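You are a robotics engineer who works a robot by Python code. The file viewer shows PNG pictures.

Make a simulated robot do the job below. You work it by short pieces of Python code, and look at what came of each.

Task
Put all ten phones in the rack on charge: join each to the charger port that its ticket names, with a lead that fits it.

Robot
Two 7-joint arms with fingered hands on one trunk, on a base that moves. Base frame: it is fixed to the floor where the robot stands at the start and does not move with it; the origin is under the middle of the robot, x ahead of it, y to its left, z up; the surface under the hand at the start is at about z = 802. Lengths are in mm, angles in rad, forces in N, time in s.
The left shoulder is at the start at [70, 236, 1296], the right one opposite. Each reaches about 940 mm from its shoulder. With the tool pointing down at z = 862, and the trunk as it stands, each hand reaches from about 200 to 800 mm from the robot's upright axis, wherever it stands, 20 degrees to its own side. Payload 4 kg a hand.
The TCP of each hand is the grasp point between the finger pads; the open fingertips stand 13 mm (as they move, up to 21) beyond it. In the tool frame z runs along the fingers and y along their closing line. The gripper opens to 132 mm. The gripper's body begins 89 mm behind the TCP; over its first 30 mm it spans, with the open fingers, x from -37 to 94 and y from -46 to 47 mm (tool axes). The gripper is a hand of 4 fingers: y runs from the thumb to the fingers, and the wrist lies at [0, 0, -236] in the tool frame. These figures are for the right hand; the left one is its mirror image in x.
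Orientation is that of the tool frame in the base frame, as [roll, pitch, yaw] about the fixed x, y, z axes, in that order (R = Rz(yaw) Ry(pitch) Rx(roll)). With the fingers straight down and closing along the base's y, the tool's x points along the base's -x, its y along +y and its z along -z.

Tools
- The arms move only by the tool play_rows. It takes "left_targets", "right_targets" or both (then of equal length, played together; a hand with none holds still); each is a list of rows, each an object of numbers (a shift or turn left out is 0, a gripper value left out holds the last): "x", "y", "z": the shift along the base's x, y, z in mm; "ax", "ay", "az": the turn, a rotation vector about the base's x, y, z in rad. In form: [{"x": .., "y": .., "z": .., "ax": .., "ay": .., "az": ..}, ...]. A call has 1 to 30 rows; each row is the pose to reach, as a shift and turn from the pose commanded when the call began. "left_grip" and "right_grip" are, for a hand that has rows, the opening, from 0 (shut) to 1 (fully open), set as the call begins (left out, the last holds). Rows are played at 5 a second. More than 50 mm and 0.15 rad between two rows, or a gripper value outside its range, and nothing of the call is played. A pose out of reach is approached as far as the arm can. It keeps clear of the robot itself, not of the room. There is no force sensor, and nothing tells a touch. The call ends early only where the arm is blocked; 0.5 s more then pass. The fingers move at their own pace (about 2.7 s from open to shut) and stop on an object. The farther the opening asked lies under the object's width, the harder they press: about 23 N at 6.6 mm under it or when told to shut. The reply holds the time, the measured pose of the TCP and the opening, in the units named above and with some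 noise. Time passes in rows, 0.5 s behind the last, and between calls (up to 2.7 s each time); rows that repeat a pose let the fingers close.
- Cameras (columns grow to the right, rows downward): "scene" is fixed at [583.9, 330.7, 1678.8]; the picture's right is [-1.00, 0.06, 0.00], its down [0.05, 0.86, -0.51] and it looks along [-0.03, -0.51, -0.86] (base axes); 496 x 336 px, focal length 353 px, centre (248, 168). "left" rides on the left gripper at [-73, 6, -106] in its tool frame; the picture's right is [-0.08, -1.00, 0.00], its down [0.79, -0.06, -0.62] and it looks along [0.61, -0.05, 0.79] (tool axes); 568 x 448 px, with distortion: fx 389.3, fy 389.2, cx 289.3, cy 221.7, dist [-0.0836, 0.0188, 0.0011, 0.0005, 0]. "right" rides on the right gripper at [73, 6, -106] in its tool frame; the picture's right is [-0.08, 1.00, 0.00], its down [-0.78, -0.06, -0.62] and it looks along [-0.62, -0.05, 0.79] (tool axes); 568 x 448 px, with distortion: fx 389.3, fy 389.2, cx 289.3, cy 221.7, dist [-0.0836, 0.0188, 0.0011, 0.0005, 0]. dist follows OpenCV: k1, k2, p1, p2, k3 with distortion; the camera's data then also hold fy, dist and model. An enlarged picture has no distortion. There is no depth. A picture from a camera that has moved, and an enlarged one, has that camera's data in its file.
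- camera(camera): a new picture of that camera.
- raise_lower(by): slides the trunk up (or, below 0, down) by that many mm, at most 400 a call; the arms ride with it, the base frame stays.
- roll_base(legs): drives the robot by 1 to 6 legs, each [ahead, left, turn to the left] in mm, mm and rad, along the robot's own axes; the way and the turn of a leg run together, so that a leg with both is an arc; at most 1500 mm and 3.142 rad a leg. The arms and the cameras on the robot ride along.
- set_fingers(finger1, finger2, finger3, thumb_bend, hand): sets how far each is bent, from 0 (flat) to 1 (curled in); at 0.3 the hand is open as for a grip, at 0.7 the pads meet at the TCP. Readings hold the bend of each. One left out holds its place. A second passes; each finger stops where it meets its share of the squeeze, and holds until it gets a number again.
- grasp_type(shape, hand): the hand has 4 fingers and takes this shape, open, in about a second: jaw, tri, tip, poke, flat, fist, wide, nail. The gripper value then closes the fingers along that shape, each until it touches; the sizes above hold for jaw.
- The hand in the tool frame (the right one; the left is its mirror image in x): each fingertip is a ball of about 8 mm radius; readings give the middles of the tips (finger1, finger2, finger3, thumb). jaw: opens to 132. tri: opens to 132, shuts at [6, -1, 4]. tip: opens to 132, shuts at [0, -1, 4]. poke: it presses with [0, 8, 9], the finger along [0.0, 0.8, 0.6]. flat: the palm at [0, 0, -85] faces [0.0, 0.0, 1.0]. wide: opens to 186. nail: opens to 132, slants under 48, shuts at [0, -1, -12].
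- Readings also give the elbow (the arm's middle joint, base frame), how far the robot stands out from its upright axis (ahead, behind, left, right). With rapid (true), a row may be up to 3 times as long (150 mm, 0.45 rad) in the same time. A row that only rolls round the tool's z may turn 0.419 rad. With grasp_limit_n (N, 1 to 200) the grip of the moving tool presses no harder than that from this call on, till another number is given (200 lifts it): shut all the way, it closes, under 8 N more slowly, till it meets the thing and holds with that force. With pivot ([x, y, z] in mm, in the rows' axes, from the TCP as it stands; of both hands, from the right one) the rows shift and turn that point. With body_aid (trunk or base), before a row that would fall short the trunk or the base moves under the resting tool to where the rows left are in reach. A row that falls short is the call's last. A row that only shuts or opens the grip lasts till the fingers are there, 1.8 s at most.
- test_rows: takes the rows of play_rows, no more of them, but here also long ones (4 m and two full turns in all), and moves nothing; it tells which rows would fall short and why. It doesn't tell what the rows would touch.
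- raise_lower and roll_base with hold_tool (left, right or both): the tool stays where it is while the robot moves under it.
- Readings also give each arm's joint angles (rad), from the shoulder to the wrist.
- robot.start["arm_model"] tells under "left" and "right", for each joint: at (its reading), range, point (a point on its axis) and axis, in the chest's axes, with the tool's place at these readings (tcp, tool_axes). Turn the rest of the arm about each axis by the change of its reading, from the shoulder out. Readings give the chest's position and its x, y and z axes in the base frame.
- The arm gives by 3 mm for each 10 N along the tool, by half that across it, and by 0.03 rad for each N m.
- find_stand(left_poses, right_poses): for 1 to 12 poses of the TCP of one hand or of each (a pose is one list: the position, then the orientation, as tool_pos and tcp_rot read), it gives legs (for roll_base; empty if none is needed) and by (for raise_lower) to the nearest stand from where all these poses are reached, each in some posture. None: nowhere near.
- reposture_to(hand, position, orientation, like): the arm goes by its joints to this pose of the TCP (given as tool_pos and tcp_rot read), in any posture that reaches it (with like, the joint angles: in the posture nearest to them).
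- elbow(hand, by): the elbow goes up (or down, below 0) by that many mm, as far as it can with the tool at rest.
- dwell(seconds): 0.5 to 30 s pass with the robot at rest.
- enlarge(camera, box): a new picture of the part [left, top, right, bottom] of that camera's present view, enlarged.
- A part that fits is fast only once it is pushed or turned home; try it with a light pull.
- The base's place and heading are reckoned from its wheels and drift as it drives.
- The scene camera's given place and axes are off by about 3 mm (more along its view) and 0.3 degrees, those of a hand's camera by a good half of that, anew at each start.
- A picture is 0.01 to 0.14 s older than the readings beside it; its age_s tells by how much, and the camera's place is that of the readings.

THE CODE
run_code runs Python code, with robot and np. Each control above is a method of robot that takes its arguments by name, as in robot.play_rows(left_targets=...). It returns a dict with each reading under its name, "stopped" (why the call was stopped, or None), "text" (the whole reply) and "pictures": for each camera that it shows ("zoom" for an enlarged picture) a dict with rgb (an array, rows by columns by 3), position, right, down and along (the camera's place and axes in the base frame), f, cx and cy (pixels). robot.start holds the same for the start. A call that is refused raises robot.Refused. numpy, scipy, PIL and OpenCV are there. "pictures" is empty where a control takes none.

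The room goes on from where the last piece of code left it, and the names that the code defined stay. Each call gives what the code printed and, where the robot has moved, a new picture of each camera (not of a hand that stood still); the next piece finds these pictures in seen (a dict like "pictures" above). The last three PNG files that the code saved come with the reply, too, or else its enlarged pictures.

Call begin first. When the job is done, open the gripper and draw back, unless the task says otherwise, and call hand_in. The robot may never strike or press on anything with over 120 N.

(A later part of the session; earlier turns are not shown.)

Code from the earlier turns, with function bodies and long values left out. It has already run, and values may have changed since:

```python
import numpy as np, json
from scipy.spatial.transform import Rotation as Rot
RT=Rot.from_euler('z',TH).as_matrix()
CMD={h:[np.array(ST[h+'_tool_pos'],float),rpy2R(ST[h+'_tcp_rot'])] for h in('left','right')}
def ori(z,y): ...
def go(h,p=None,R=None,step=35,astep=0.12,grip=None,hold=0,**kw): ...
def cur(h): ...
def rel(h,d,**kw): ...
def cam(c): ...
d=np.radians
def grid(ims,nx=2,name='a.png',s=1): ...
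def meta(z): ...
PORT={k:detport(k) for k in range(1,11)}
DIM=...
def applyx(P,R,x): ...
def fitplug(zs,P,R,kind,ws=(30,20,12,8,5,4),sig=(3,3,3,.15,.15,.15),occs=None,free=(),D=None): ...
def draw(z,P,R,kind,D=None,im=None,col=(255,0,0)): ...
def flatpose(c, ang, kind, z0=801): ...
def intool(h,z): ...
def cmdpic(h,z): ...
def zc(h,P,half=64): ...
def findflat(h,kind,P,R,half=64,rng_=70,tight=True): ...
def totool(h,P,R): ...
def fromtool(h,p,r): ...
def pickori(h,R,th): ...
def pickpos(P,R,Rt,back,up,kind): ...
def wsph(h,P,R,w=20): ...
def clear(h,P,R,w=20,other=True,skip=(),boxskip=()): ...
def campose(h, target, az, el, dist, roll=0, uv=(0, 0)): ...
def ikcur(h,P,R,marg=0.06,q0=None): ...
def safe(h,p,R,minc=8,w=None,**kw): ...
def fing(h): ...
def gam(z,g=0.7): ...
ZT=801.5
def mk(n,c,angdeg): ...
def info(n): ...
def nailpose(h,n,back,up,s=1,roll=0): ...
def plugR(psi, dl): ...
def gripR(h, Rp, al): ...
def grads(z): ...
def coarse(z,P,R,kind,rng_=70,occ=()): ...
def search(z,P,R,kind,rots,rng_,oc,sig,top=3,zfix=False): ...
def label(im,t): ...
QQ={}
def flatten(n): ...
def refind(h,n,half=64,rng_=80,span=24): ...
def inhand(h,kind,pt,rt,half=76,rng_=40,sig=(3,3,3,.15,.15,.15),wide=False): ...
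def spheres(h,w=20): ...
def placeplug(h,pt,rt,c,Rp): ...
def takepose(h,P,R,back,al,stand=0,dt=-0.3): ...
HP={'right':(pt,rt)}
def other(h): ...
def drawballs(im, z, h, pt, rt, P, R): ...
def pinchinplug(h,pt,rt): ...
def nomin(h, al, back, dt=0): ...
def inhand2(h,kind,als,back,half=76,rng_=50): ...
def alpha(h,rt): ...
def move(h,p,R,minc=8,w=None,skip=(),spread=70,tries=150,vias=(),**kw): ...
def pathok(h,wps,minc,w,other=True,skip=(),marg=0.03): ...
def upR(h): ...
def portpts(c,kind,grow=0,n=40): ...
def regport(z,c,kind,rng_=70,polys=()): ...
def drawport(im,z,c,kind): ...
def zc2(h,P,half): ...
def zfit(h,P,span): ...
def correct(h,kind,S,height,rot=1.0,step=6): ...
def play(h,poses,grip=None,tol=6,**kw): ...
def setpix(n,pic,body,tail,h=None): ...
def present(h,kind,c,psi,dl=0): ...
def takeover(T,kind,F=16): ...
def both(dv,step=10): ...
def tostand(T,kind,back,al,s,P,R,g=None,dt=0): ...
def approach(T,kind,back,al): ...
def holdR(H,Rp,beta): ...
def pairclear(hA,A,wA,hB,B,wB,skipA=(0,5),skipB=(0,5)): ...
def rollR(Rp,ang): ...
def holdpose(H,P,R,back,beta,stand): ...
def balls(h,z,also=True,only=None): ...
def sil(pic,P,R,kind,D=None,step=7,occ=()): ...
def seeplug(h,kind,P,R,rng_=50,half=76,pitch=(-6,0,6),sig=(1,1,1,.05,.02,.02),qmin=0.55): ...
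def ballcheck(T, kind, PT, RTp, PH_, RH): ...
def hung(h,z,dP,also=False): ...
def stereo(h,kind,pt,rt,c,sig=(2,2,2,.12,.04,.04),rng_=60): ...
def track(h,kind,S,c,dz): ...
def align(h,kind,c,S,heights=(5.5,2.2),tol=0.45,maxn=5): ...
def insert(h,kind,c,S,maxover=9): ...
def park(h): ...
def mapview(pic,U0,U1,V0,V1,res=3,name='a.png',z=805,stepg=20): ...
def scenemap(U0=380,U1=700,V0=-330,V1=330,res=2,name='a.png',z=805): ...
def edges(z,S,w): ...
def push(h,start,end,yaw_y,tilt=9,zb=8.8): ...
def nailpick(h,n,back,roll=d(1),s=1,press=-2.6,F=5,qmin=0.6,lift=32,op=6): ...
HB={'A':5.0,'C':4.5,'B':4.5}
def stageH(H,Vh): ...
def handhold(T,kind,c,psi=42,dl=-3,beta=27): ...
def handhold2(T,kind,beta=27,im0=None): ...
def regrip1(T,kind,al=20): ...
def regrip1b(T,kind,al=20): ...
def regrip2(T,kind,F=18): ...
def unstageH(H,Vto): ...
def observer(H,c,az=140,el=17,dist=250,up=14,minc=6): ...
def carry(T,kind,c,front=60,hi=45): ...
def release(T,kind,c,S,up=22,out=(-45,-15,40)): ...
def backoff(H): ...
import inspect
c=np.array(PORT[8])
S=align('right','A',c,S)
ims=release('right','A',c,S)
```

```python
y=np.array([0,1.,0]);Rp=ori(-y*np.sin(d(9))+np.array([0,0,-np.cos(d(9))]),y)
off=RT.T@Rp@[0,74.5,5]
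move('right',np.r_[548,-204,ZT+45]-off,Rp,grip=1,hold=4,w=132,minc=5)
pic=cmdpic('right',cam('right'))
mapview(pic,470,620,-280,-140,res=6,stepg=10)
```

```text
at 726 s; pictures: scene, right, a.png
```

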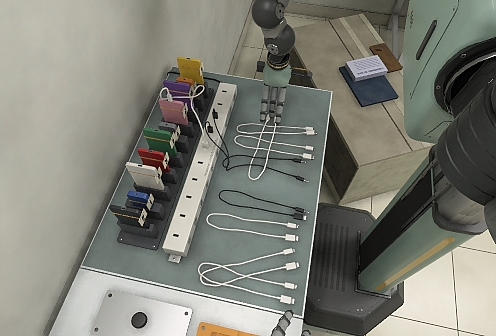

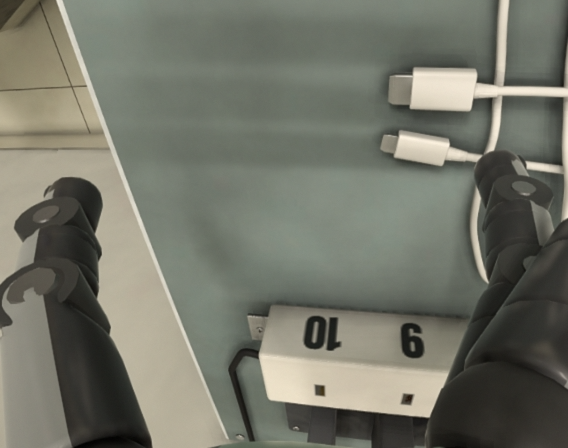

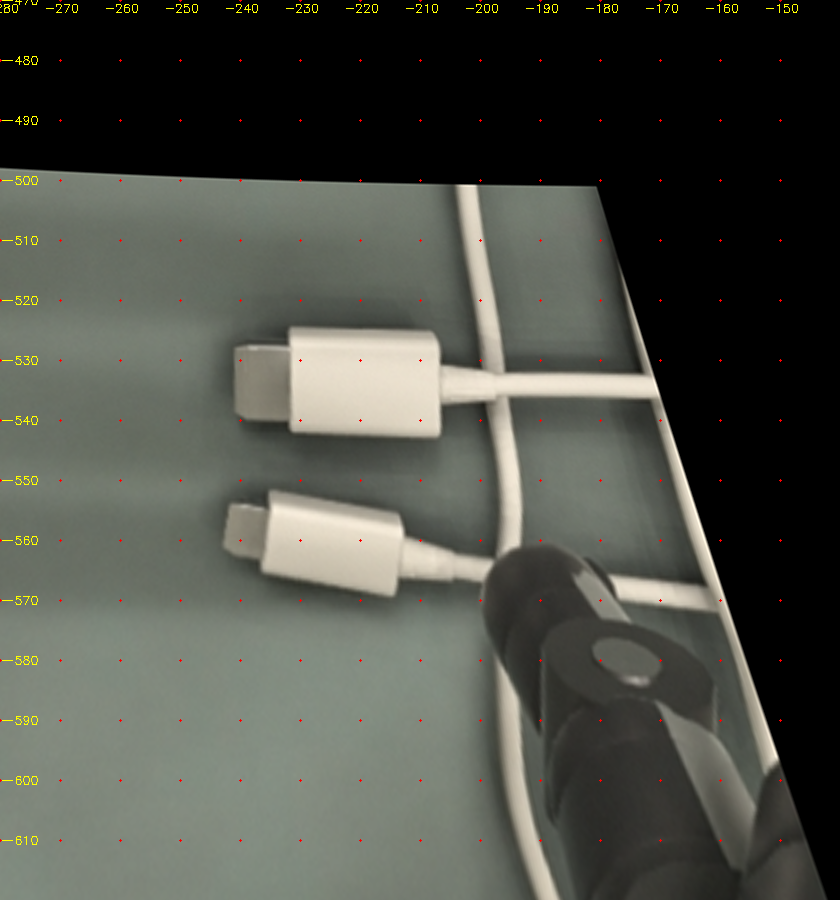

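```python
push('right',[550.5,-204.5],[[546,-208.5],[535,-212],[521,-213]],[0,1])
move('right',[540,-225,880],ori([0,0.1,-1],[-1,0,0]),hold=1,w=132)
pic=cmdpic('right',cam('right'))
mapview(pic,420,620,-280,-120,res=5,stepg=10)
```

```text
push err [-1.583  0.117 -0.393] [-1.006  0.65  -0.293]
at 736 s; pictures: scene, right, a.png
```

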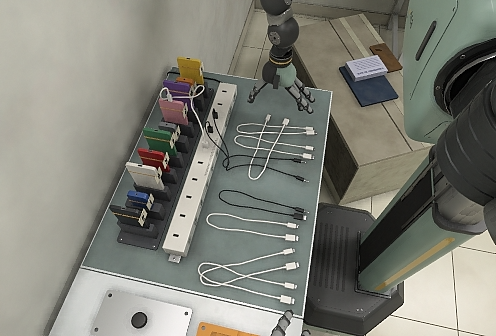

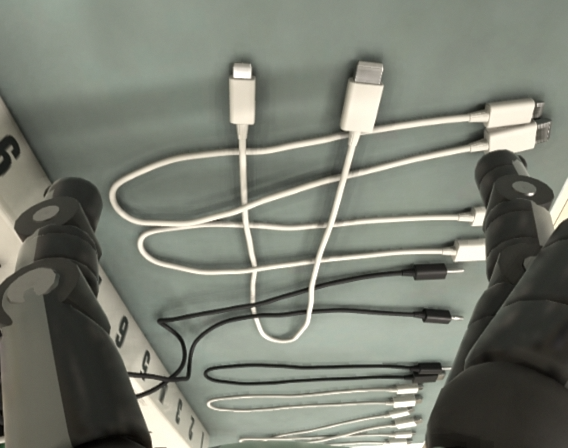

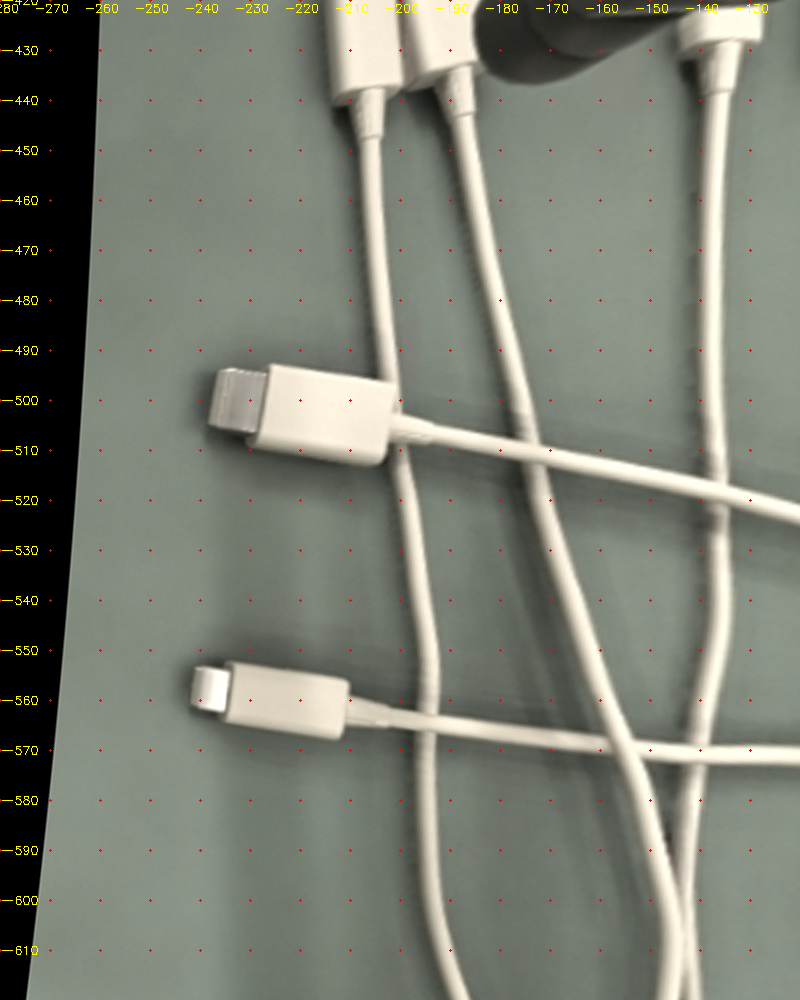

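```python
mk('2A',(503,-215),262)
grid(nailpick('right','2A',15.5))
```

```text
2A c=[ 502.927 -218.521  805.92 ] ang=259.7 q 0.78
2A c=[ 503.313 -217.644  806.102] ang=259.6 q 0.72
press [0.939 0.499 1.488]
f[0.7, 13.2, -12.2] t[0.7, -17.7, -13.2] s[-23.3, 96.2, -7.3] w13.2 b[0.07, 0.72, 0.07, 0.55]
f[0.7, 13.2, -12.2] t[0.7, -17.7, -13.2] s[-22.8, 92.2, -3.6] w13.2 b[0.12, 0.72, 0.11, 0.55]
inhand [14.615 -0.944 -5.77 ] a [ 0.955 -0.003  0.296] w [ 0.012 -0.999 -0.05 ] q 0.72
[array([-13.969,   2.75 , -15.242]), array([ 16.94 ,   2.106, -15.434])]
at 746 s; pictures: scene, right, a.png
```

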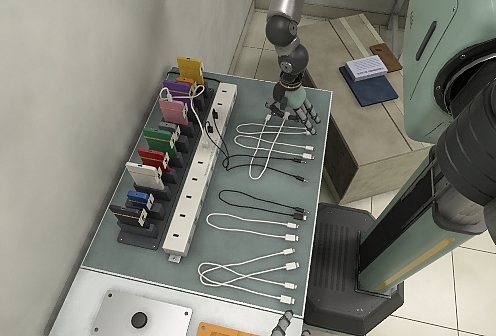

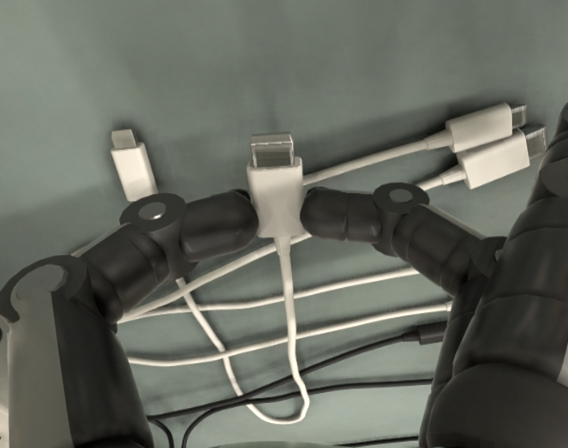

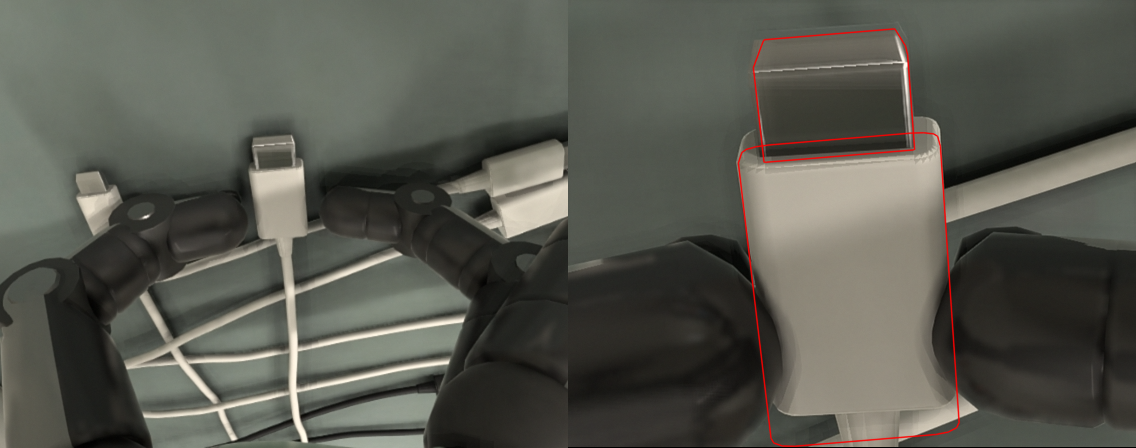

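```python
def levelhold(h,kind,back,pitches=(-10,-5,0,5,10),rng_=40):
    sx=1 if h=='right' else -1
    a=np.array([sx,0,0.]);t=np.array([0,0,-1.]);rt=np.stack([np.cross(t,a),t,a],1);pt=np.array([sx*(back-0.8),-1,-1.3-DIM[kind]['t']/2])
    P,R=fromtool(h,pt,rt);z=zc(h,P+R@[0,0,-8],76);oc=balls(h,z);out=[]
    for pi in pitches:
        R0=R@Rot.from_euler('x',d(pi)).as_matrix();P0=P+(R0-R)@[0,0,back]
        P1,R1,q=search(z,P0,R0,kind,[(0,0,0)],rng_,oc,(2,1,2,.01,.1,.1));p1,r1=totool(h,P1,R1);out.append((q,p1,r1,P1,R1));print(pi,p1,r1[:,2],r1[:,0],'%.2f'%q)
    q,p1,r1,P1,R1=max(out,key=lambda b:b[0]);HP[h]=(p1,r1);QQ['hand']=q;return draw(z,P1,R1,kind)
grid([levelhold('right','A',15.5)],1)
```

```text
-10 [16.422 -0.753 -5.506] [ 0.985  0.007 -0.174] [ 0.004 -1.    -0.017] 0.46
-5 [15.674 -0.833 -4.791] [ 0.996 -0.001 -0.088] [-0.002 -1.    -0.011] 0.46
0 [15.149 -0.876 -4.459] [ 1.    -0.004  0.   ] [-0.004 -1.     0.002] 0.46
5 [15.243 -1.105 -5.324] [ 0.995 -0.008  0.095] [-0.012 -0.999  0.038] 0.61
10 [14.429 -0.922 -3.224] [ 0.984 -0.002  0.177] [-0.006 -1.     0.02 ] 0.51
at 746 s; pictures: a.png
```

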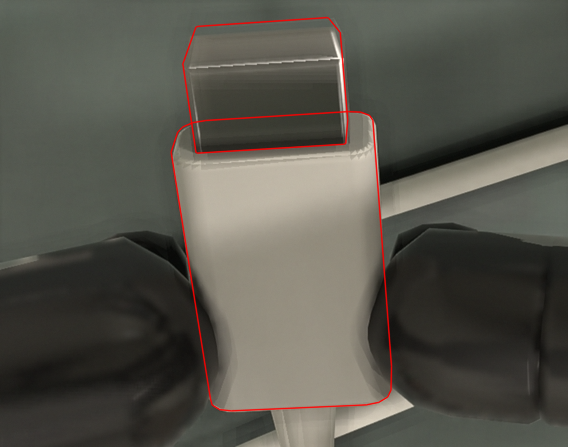

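```python
def present(h,kind,c,psi,dl=0):
    pt,rt=HP[h];p,Rt=placeplug(h,pt,rt,c,plugR(d(psi),d(dl)))
    u=cur(h);u[2]=max(u[2],p[2]-35);go(h,u,step=12)
    move(h,p,Rt,step=12,astep=0.07,hold=1,spread=25)
    pt,rt,im=inhand(h,kind,pt,rt,sig=(2,2,2,.05,.1,.1));HP[h]=(pt,rt);return im
rel('right',[5,25,35],step=10)
HB['A']=4.5
grid(handhold('right','A',[510,-70,945]));HB['A']=5.0
```

```text
inhand [13.703 -1.541 -4.888] a [ 0.932 -0.041  0.36 ] w [-0.187 -0.904  0.384] q 0.60
see left shift(w,t,a) [0.434 0.157 0.803] turn [-7.4 -0.1 -0. ] depth -0.1 q 0.30 pinch [-10.511  -1.478  14.47 ]
Traceback (most recent call last):
  File "code119", line 8, in <module>
    grid(handhold('right','A',[510,-70,945]));HB['A']=5.0
         ~~~~~~~~^^^^^^^^^^^^^^^^^^^^^^^^^^^
  File "code94", line 10, in handhold
    return handhold2(T,kind,beta,im0)
  File "code94", line 15, in handhold2
    P,R,im1=seeplug(H,kind,P,R,rng_=60,pitch=(-10,-5,0,5,10),qmin=0.5)
            ~~~~~~~^^^^^^^^^^^^^^^^^^^^^^^^^^^^^^^^^^^^^^^^^^^^^^^^^^^
  File "code78", line 6, in seeplug
    if q<qmin:grid([im],1);raise RuntimeError('poor fit')
                           ^^^^^^^^^^^^^^^^^^^^^^^^^^^^^^
RuntimeError: poor fit
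at 763 s; pictures: scene, right, left, a.png
```

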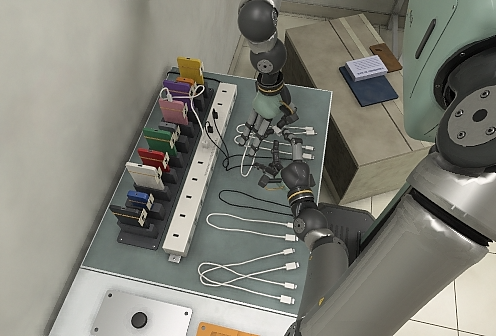

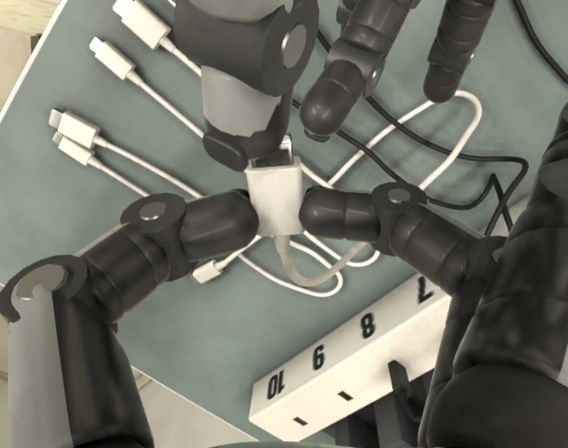

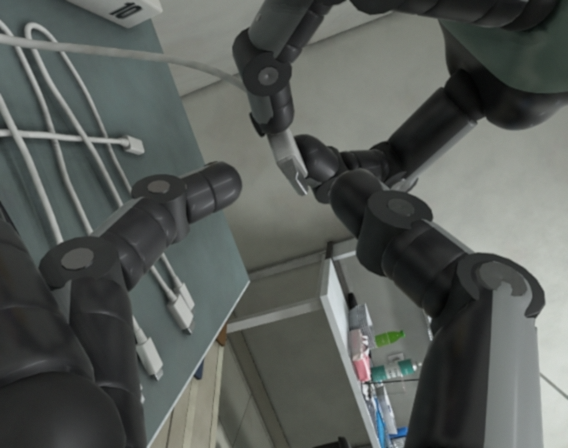

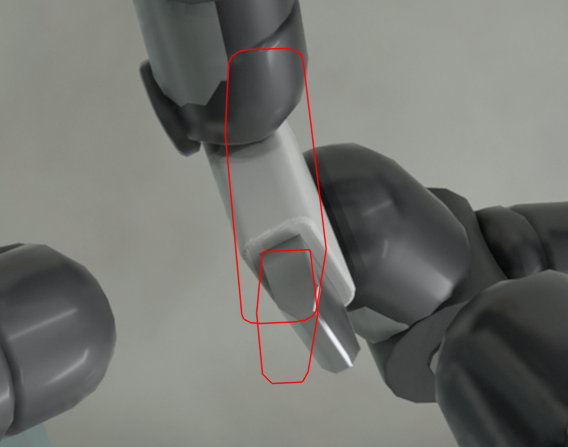

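```python
HB['A']=5.0
rel('left',RT.T@CMD['left'][1]@[0,0,-60],step=15)
im=levelhold('right','A',15.5,pitches=(-5,0,5,10))
grid([im],1)
```

```text
-5 [15.883 -1.2   -5.336] [ 0.996 -0.007 -0.087] [-0.007 -1.    -0.004] 0.52
0 [15.704 -1.162 -6.862] [ 1.    -0.001  0.003] [-0.001 -1.    -0.002] 0.72
5 [14.58  -1.584 -4.213] [ 0.996 -0.008  0.084] [-0.009 -1.     0.005] 0.70
10 [13.663 -1.625 -1.903] [ 0.985 -0.029  0.169] [-0.034 -0.999  0.024] 0.51
at 764 s; pictures: scene, left, a.png
```

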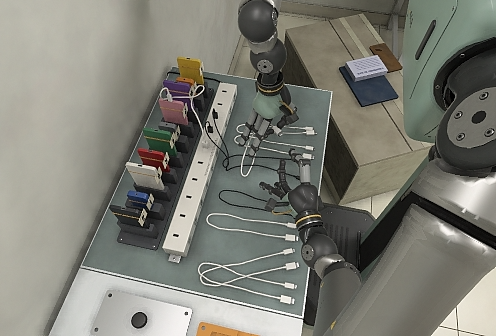

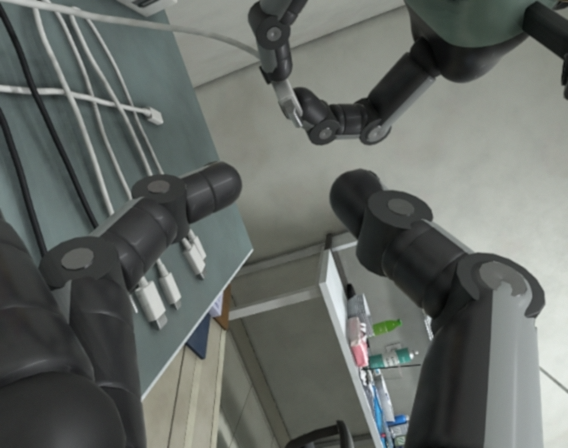

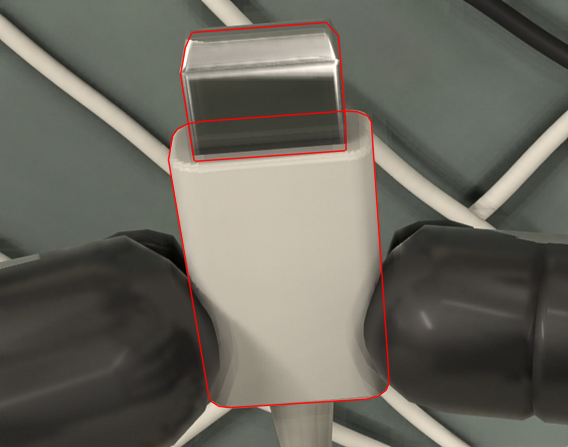

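```python
NBK={}
def levelhold(h,kind,back,pitches=(-5,0,5,10),rng_=40,verbose=False):
    sx=1 if h=='right' else -1
    a=np.array([sx,0,0.]);t=np.array([0,0,-1.]);rt=np.stack([np.cross(t,a),t,a],1);pt=np.array([sx*(back-0.8),-1,-1.3-DIM[kind]['t']/2])
    P,R=fromtool(h,pt,rt);z=zc(h,P+R@[0,0,-8],76);oc=balls(h,z);out=[]
    for pi in pitches:
        R0=R@Rot.from_euler('x',d(pi)).as_matrix();P0=P+(R0-R)@[0,0,back]
        P1,R1,q=search(z,P0,R0,kind,[(0,0,0)],rng_,oc,(2,.7,2,.01,.08,.08));p1,r1=totool(h,P1,R1);out.append((q,p1,r1))
        if verbose:print(pi,p1,r1[:,2],r1[:,0],'%.2f'%q)
    qm=max(o[0] for o in out);top=[o for o in out if o[0]>qm-0.04]
    p1=np.mean([o[1] for o in top],0);r1=Rot.from_matrix([o[2] for o in top]).mean().as_matrix()
    HP[h]=(p1,r1);QQ['hand']=qm;NBK[h]=back;print('level',p1,'a',r1[:,2],'w',r1[:,0],'q',np.round([o[0] for o in out],2))
    return draw(z,*fromtool(h,p1,r1),kind)
def present(h,kind,c,psi,dl=0):
    pt,rt=HP[h];p,Rt=placeplug(h,pt,rt,c,plugR(d(psi),d(dl)))
    u=cur(h);u[2]=max(u[2],p[2]-35);go(h,u,step=12)
    move(h,p,Rt,step=12,astep=0.07,hold=1,spread=25)
    return levelhold(h,kind,NBK[h])
src=inspect.getsource(nailpick).replace("pt,rt,im=inhand(h,kind,pt,rt);HP[h]=(pt,rt);print(pinchinplug(h,pt,rt))","im=levelhold(h,kind,back);print(pinchinplug(h,*HP[h]))")
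SRC={'nailpick':src};exec(src)
levelhold('right','A',15.5)
HB['A']=4.5
try:grid(handhold2('right','A'))
finally:HB['A']=5.0
```

```text
level [14.546 -1.586 -4.149] a [ 0.996 -0.007  0.085] w [-0.007 -1.     0.001] q [0.52 0.51 0.73 0.49]
see left shift(w,t,a) [0.204 3.191 0.479] turn [-3.8 -0.1  0.3] depth 0.1 q 0.79 pinch [-10.307  -3.573  14.649]
see left shift(w,t,a) [ 0.411 -0.127  0.602] turn [-0.3  0.3 -0.1] depth 0.1 q 0.64 pinch [-0.769  0.506 -5.016]
at 769 s; pictures: scene, left, a.png
```

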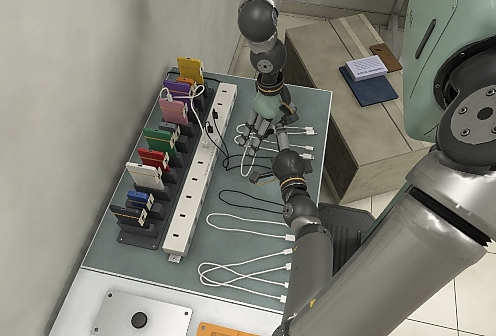

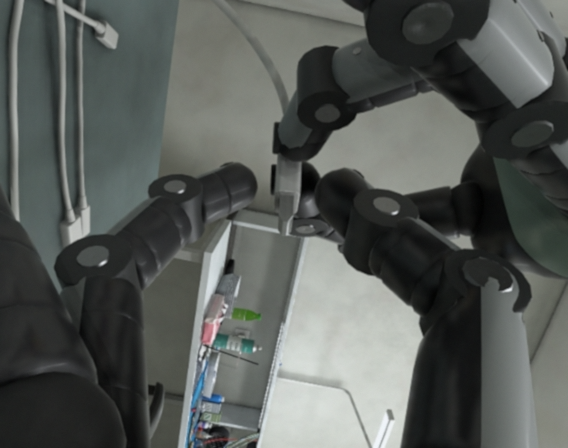

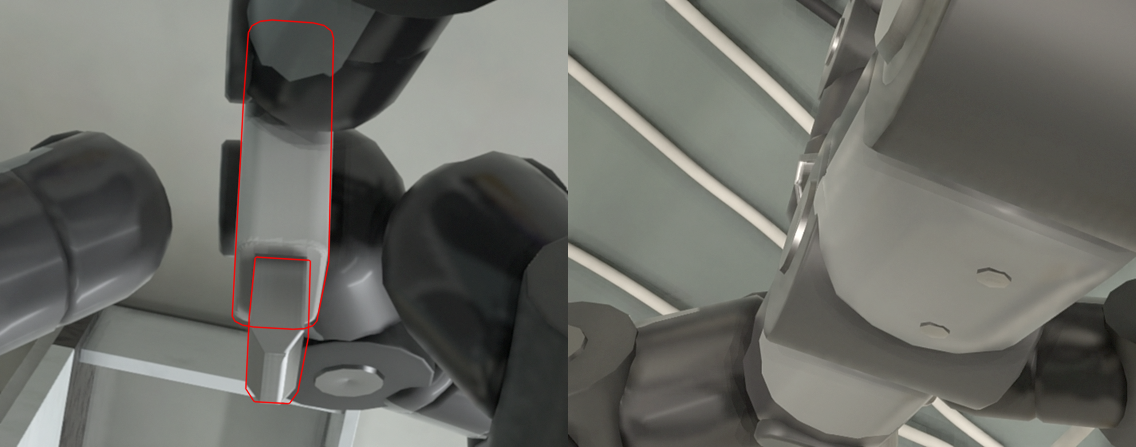

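```python
src=inspect.getsource(regrip1).replace("[(0,a,0) for a in(-12,0,12)],30,oc,(1,1,1,.05,.06,.02)","[(0,0,0)],30,oc,(1,1,1,.05,.02,.02)");SRC['regrip1']=src;exec(src)
levelhold.__defaults__=((-3,0,3),40,False)
grid(regrip1('right','A',al=20))
```

```text
H f[-0.3, 7.6, 4.7] t[0.1, -11.6, 2.7] s[23.8, 88.0, -1.2] w4.0 b[0.25, 0.7, 0.15, 0.68]
H sees 0.7 [-0.116  0.492  0.289] [ 0.9  0.6 -0.3]
T sees 0.91 [-0.361  1.042  2.185] [ 0.1 -1.3  0.2]
see right shift(w,t,a) [-0.571 -0.072 -0.128] turn [ 0.2 -0.3  0. ] depth -0.1 q 0.95 pinch [  0.784  -0.153 -15.907]
ballcheck (score,along ray,t) [[1.1, 1.0, -1.01], [0.49, -1.4, 1.4]]
  off [-0.509  0.803 -0.711]
see right shift(w,t,a) [-0.233 -0.158  0.285] turn [0.1 0.  0. ] depth 0.3 q 0.96 pinch [  0.566  -0.024 -16.314]
ballcheck (score,along ray,t) [[1.14, 0.8, -0.72], [0.49, -1.4, 1.52]]
  off [-0.286  0.518 -0.185]
at 786 s; pictures: scene, right, left, a.png
```

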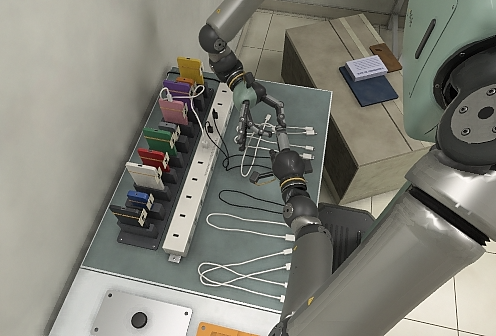

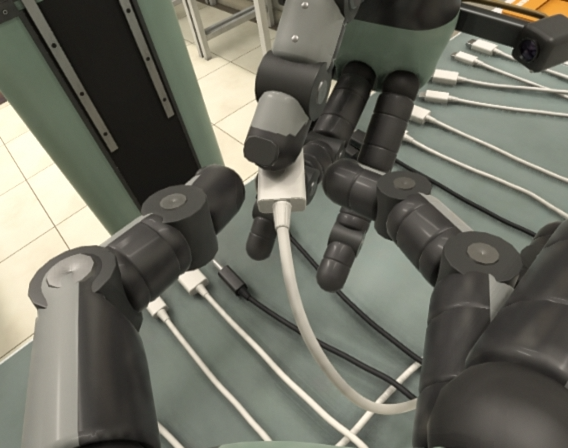

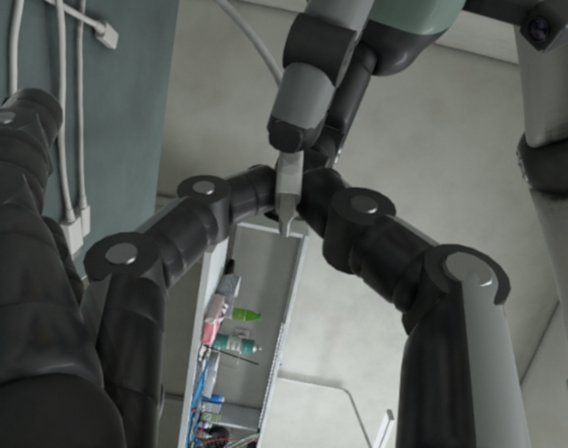

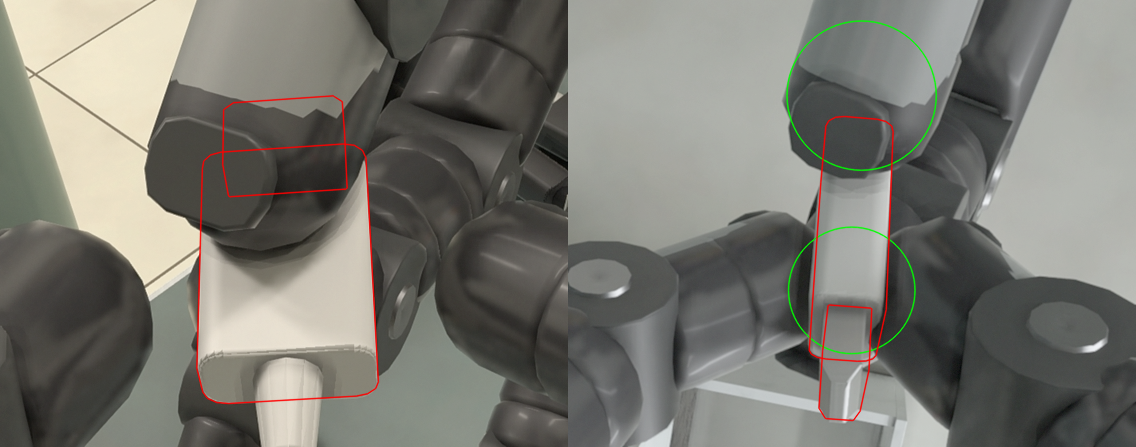

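```python
grid(regrip2('right','A'),name='b.png')
c=np.array(PORT[4]);unstageH('left',c[1]);carry('right','A',c);observer('left',c)
S=stereo('right','A',*HP['right'],c);grid(S['ims'])
```

```text
T f[0.5, 12.8, 5.0] t[0.0, -15.2, 2.6] s[-23.3, 85.8, 0.5] w11.9 b[0.25, 0.67, 0.18, 0.66]
see left shift(w,t,a) [-0.234  0.227 -0.846] turn [-1.   0.1  0.2] depth 0.3 q 0.62 pinch [-14.271   0.158  22.337]
see right shift(w,t,a) [-0.078 -0.948 -0.58 ] turn [1.  2.1 0.6] depth 0.3 q 0.72 pinch [  1.662   0.528 -15.991]
alpha 19.717608254704427
clear (np.float64(1.1), 't_red', 7)
tip-port [-1.287  0.011 10.81 ] turn(U,V,Z) [0.4 0.3 0.6] q 0.72 [0.79 0.82 0.94 1.  ] [0.16, 0.16]
at 812 s; pictures: scene, right, left, b.png, a.png
```

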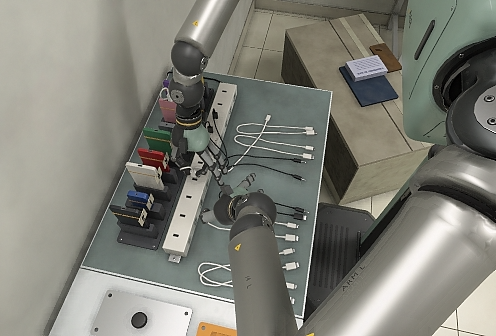

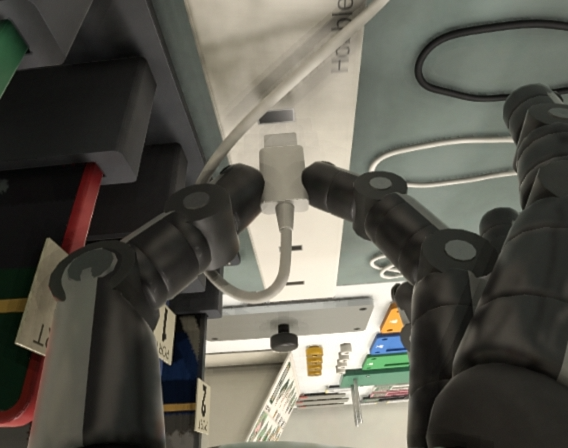

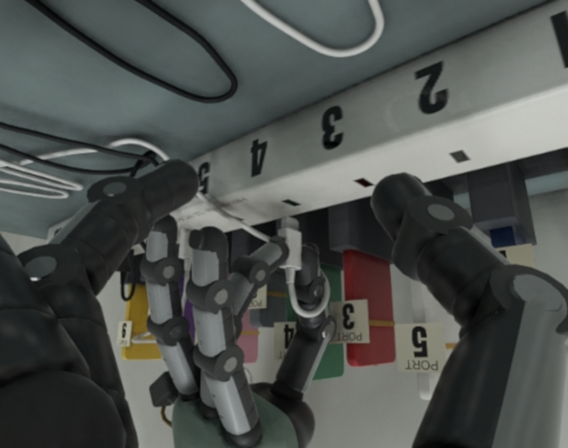

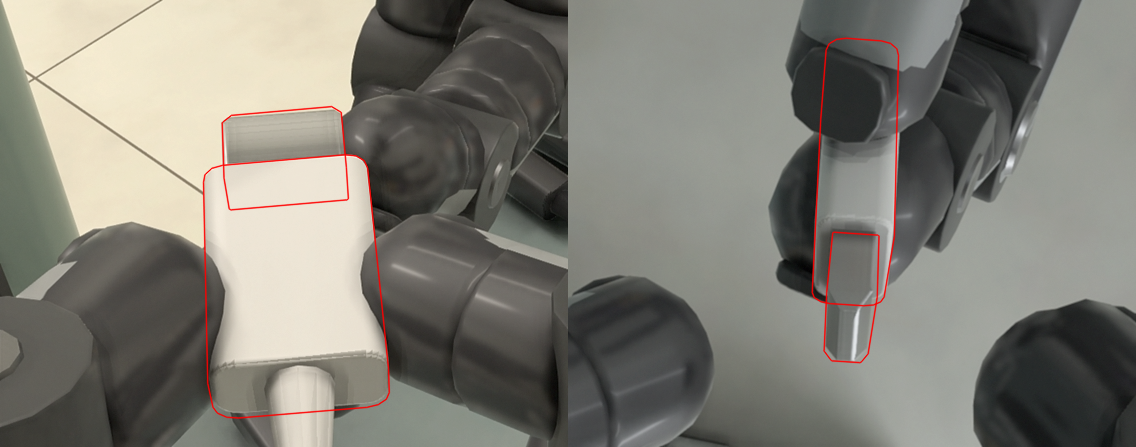

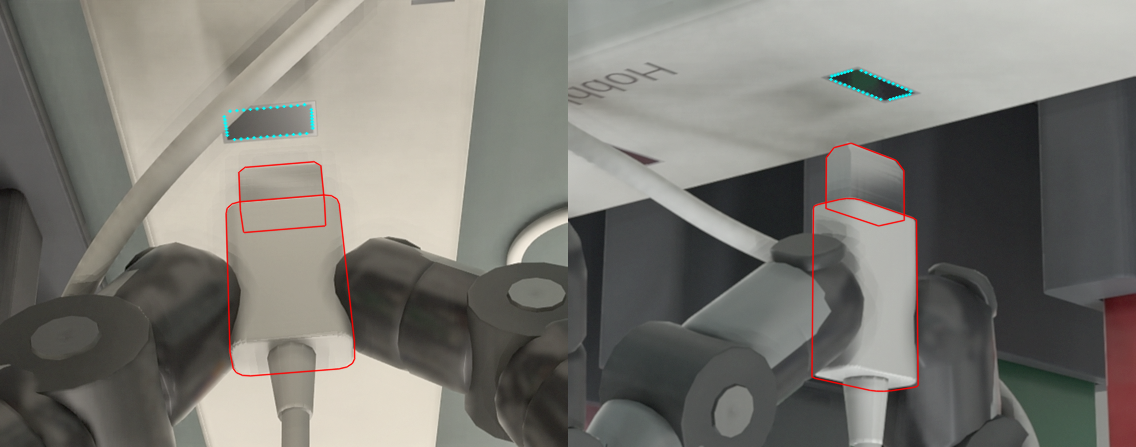

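```python
S=align('right','A',c,S);ims=insert('right','A',c,S);grid(S['ims']+[ims[0],ims[-1]])
```

```text
tip-port [ 0.772 -0.566  4.816] turn(U,V,Z) [0.1 0.3 0.4] q 0.78 [0.76 0.63 0.82 1.  ] [0.08, 0.08]
tip-port [-0.844  0.92   3.   ] turn(U,V,Z) [-0.6 -0.1  0.4] q 0.76 [0.76 0.61 0.8  0.82] [0.02, 0.02]
tip-port [-0.49   2.126  2.363] turn(U,V,Z) [ 0.4 -0.4  0. ] q 0.55 [0.81 0.24 0.67 0.61] [0.7, 0.7]
Traceback (most recent call last):
  File "code124", line 1, in <module>
    S=align('right','A',c,S);ims=insert('right','A',c,S);grid(S['ims']+[ims[0],ims[-1]])
  File "code85", line 3, in align
    if S['q']<0.5 or S['qs'][1]<0.35 or S['qs'][3]<0.35 or S['e']>0.8:grid(S['ims']);raise RuntimeError('stereo poor')
                                                                                     ^^^^^^^^^^^^^^^^^^^^^^^^^^^^^^^^^
RuntimeError: stereo poor
at 814 s; pictures: scene, right, a.png
```

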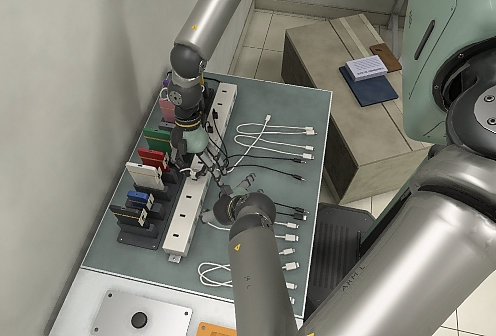

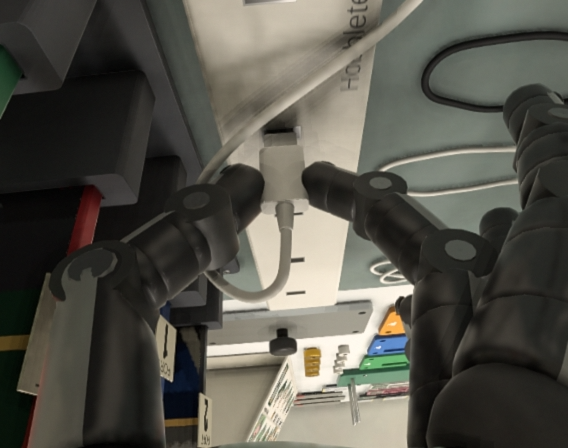

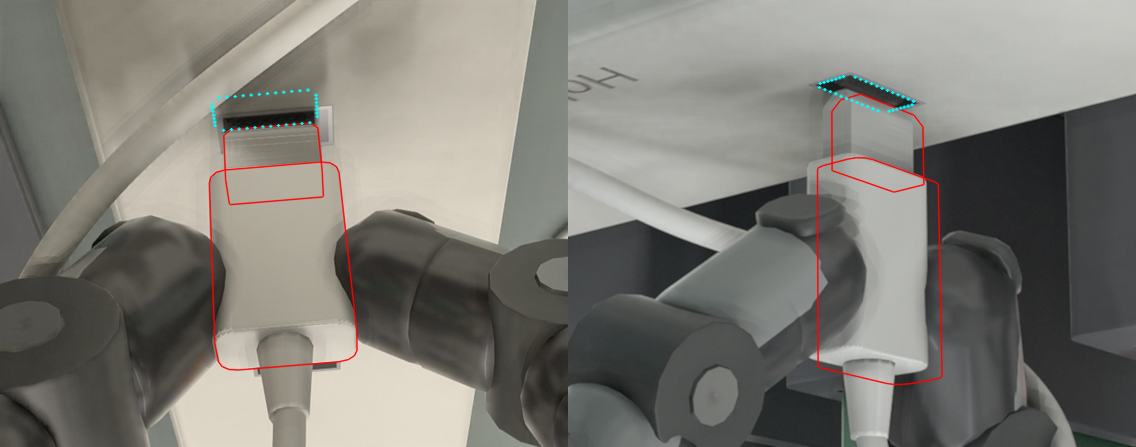

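```python
rel('right',[0,0,2],step=2,hold=2)
S=stereo('right','A',*HP['right'],c,rng_=24);grid(S['ims'])
```

```text
tip-port [ 1.14  -0.229  3.659] turn(U,V,Z) [ 0.2 -0.2 -0.2] q 0.53 [0.79 0.5  0.81 1.  ] [0.31, 0.31]
at 814 s; pictures: scene, a.png
```

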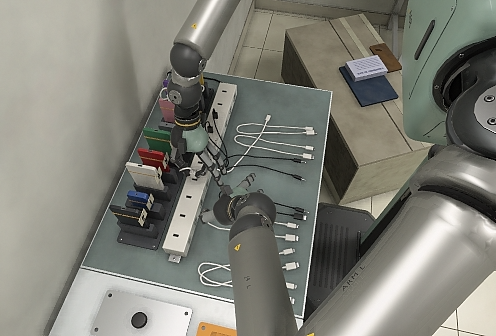

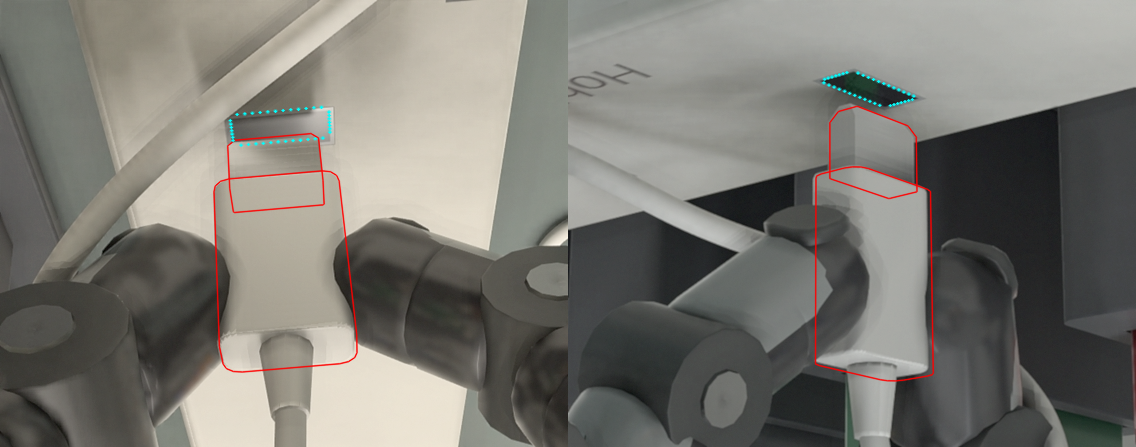

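```python
correct('right','A',S,3.3,rot=0);S=stereo('right','A',*HP['right'],c,rng_=24);grid(S['ims'],name='b.png')
if np.abs(S['tip'][:2]).max()<0.9 and S['e']<0.5:
    ims=insert('right','A',c,S);grid([ims[0],ims[-1]])
```

```text
tip-port [-0.413 -0.003  3.644] turn(U,V,Z) [-0.  -0.1 -0.2] q 0.55 [0.81 0.58 0.79 1.  ] [0.34, 0.34]
gap [-0.002 -0.054  7.893] tilt [-0.3  1.1] q 0.79 give [-0.066 -0.206  1.619] 12.2
gap [0.084 0.228 6.602] tilt [-0.2  0.9] q 0.76 give [ 0.582 -0.179  1.119] 12.2
gap [0.139 0.404 5.53 ] tilt [-0.4 -0.5] q 0.57 give [ 0.801 -0.413  1.619] 12.3
gap [0.126 0.367 4.725] tilt [-0.4 -0.9] q 0.53 give [-0.887  1.197  4.719] 12.8
gap [0.11  0.248 2.212] tilt [-0.6 -3. ] q 0.62 give [0.09  0.115 4.019] 13.4
gap [0.072 0.189 0.075] tilt [-0.7 -1.5] q 0.80 give [-0.515  0.721  4.019] 13.4
gap [ 0.087  0.245 -0.352] tilt [-0.5 -1. ] q 0.81 give [-0.585  0.942  5.319] 13.5
cmd gap -6.699999999999999 lat [ 0.    -0.772]
at 821 s; pictures: scene, right, b.png, a.png
```

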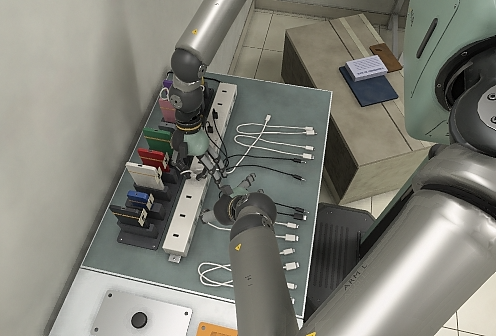

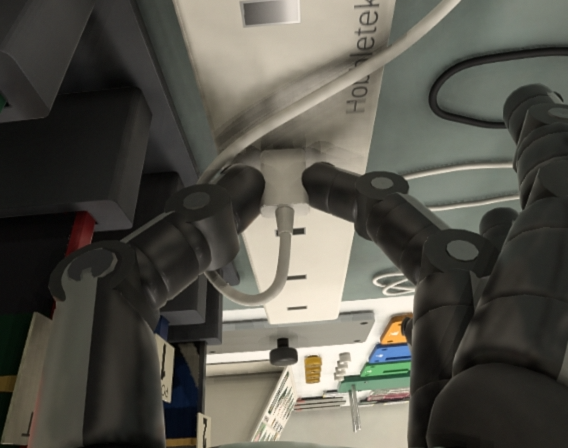

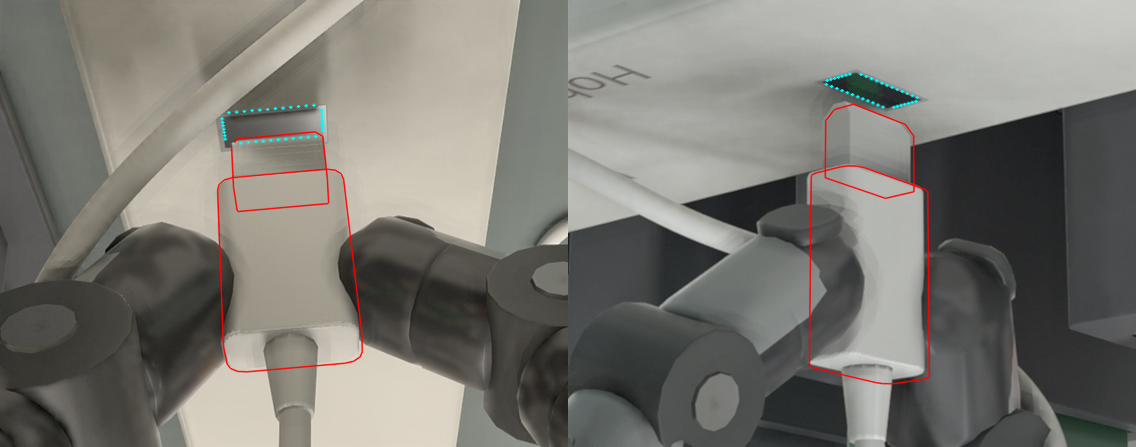

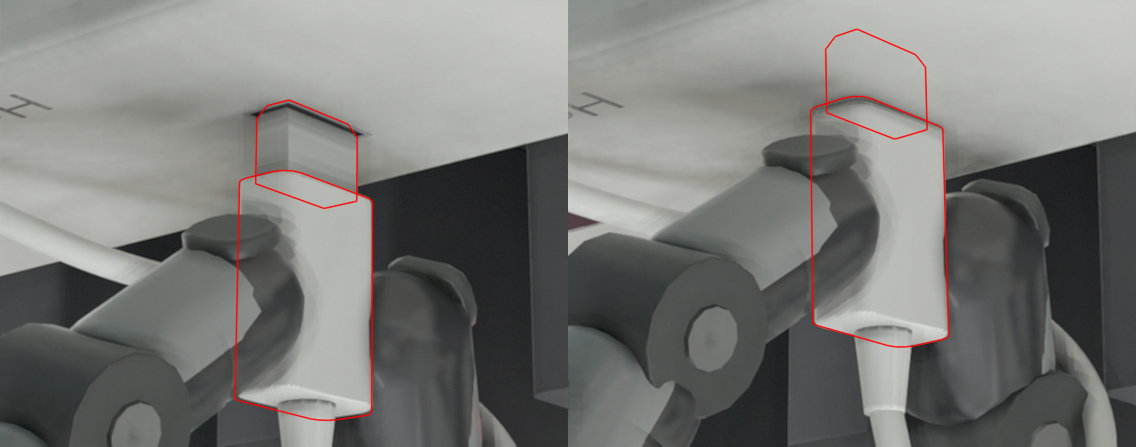

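```python
ims=release('right','A',c,S,up=26,out=(-35,-20,45));backoff('left');grid(ims,name='b.png')
park('left')
move('right',[560,-330,990],ori([0,0.3,-1],[-1,0.4,0]),vias=[([600,-20,990],CMD['right'][1])])
_=scenemap(380,760,-330,170,res=2.5)
```

```text
right via [600. -20. 990.]
at 835 s; pictures: scene, right, left, b.png, a.png
```

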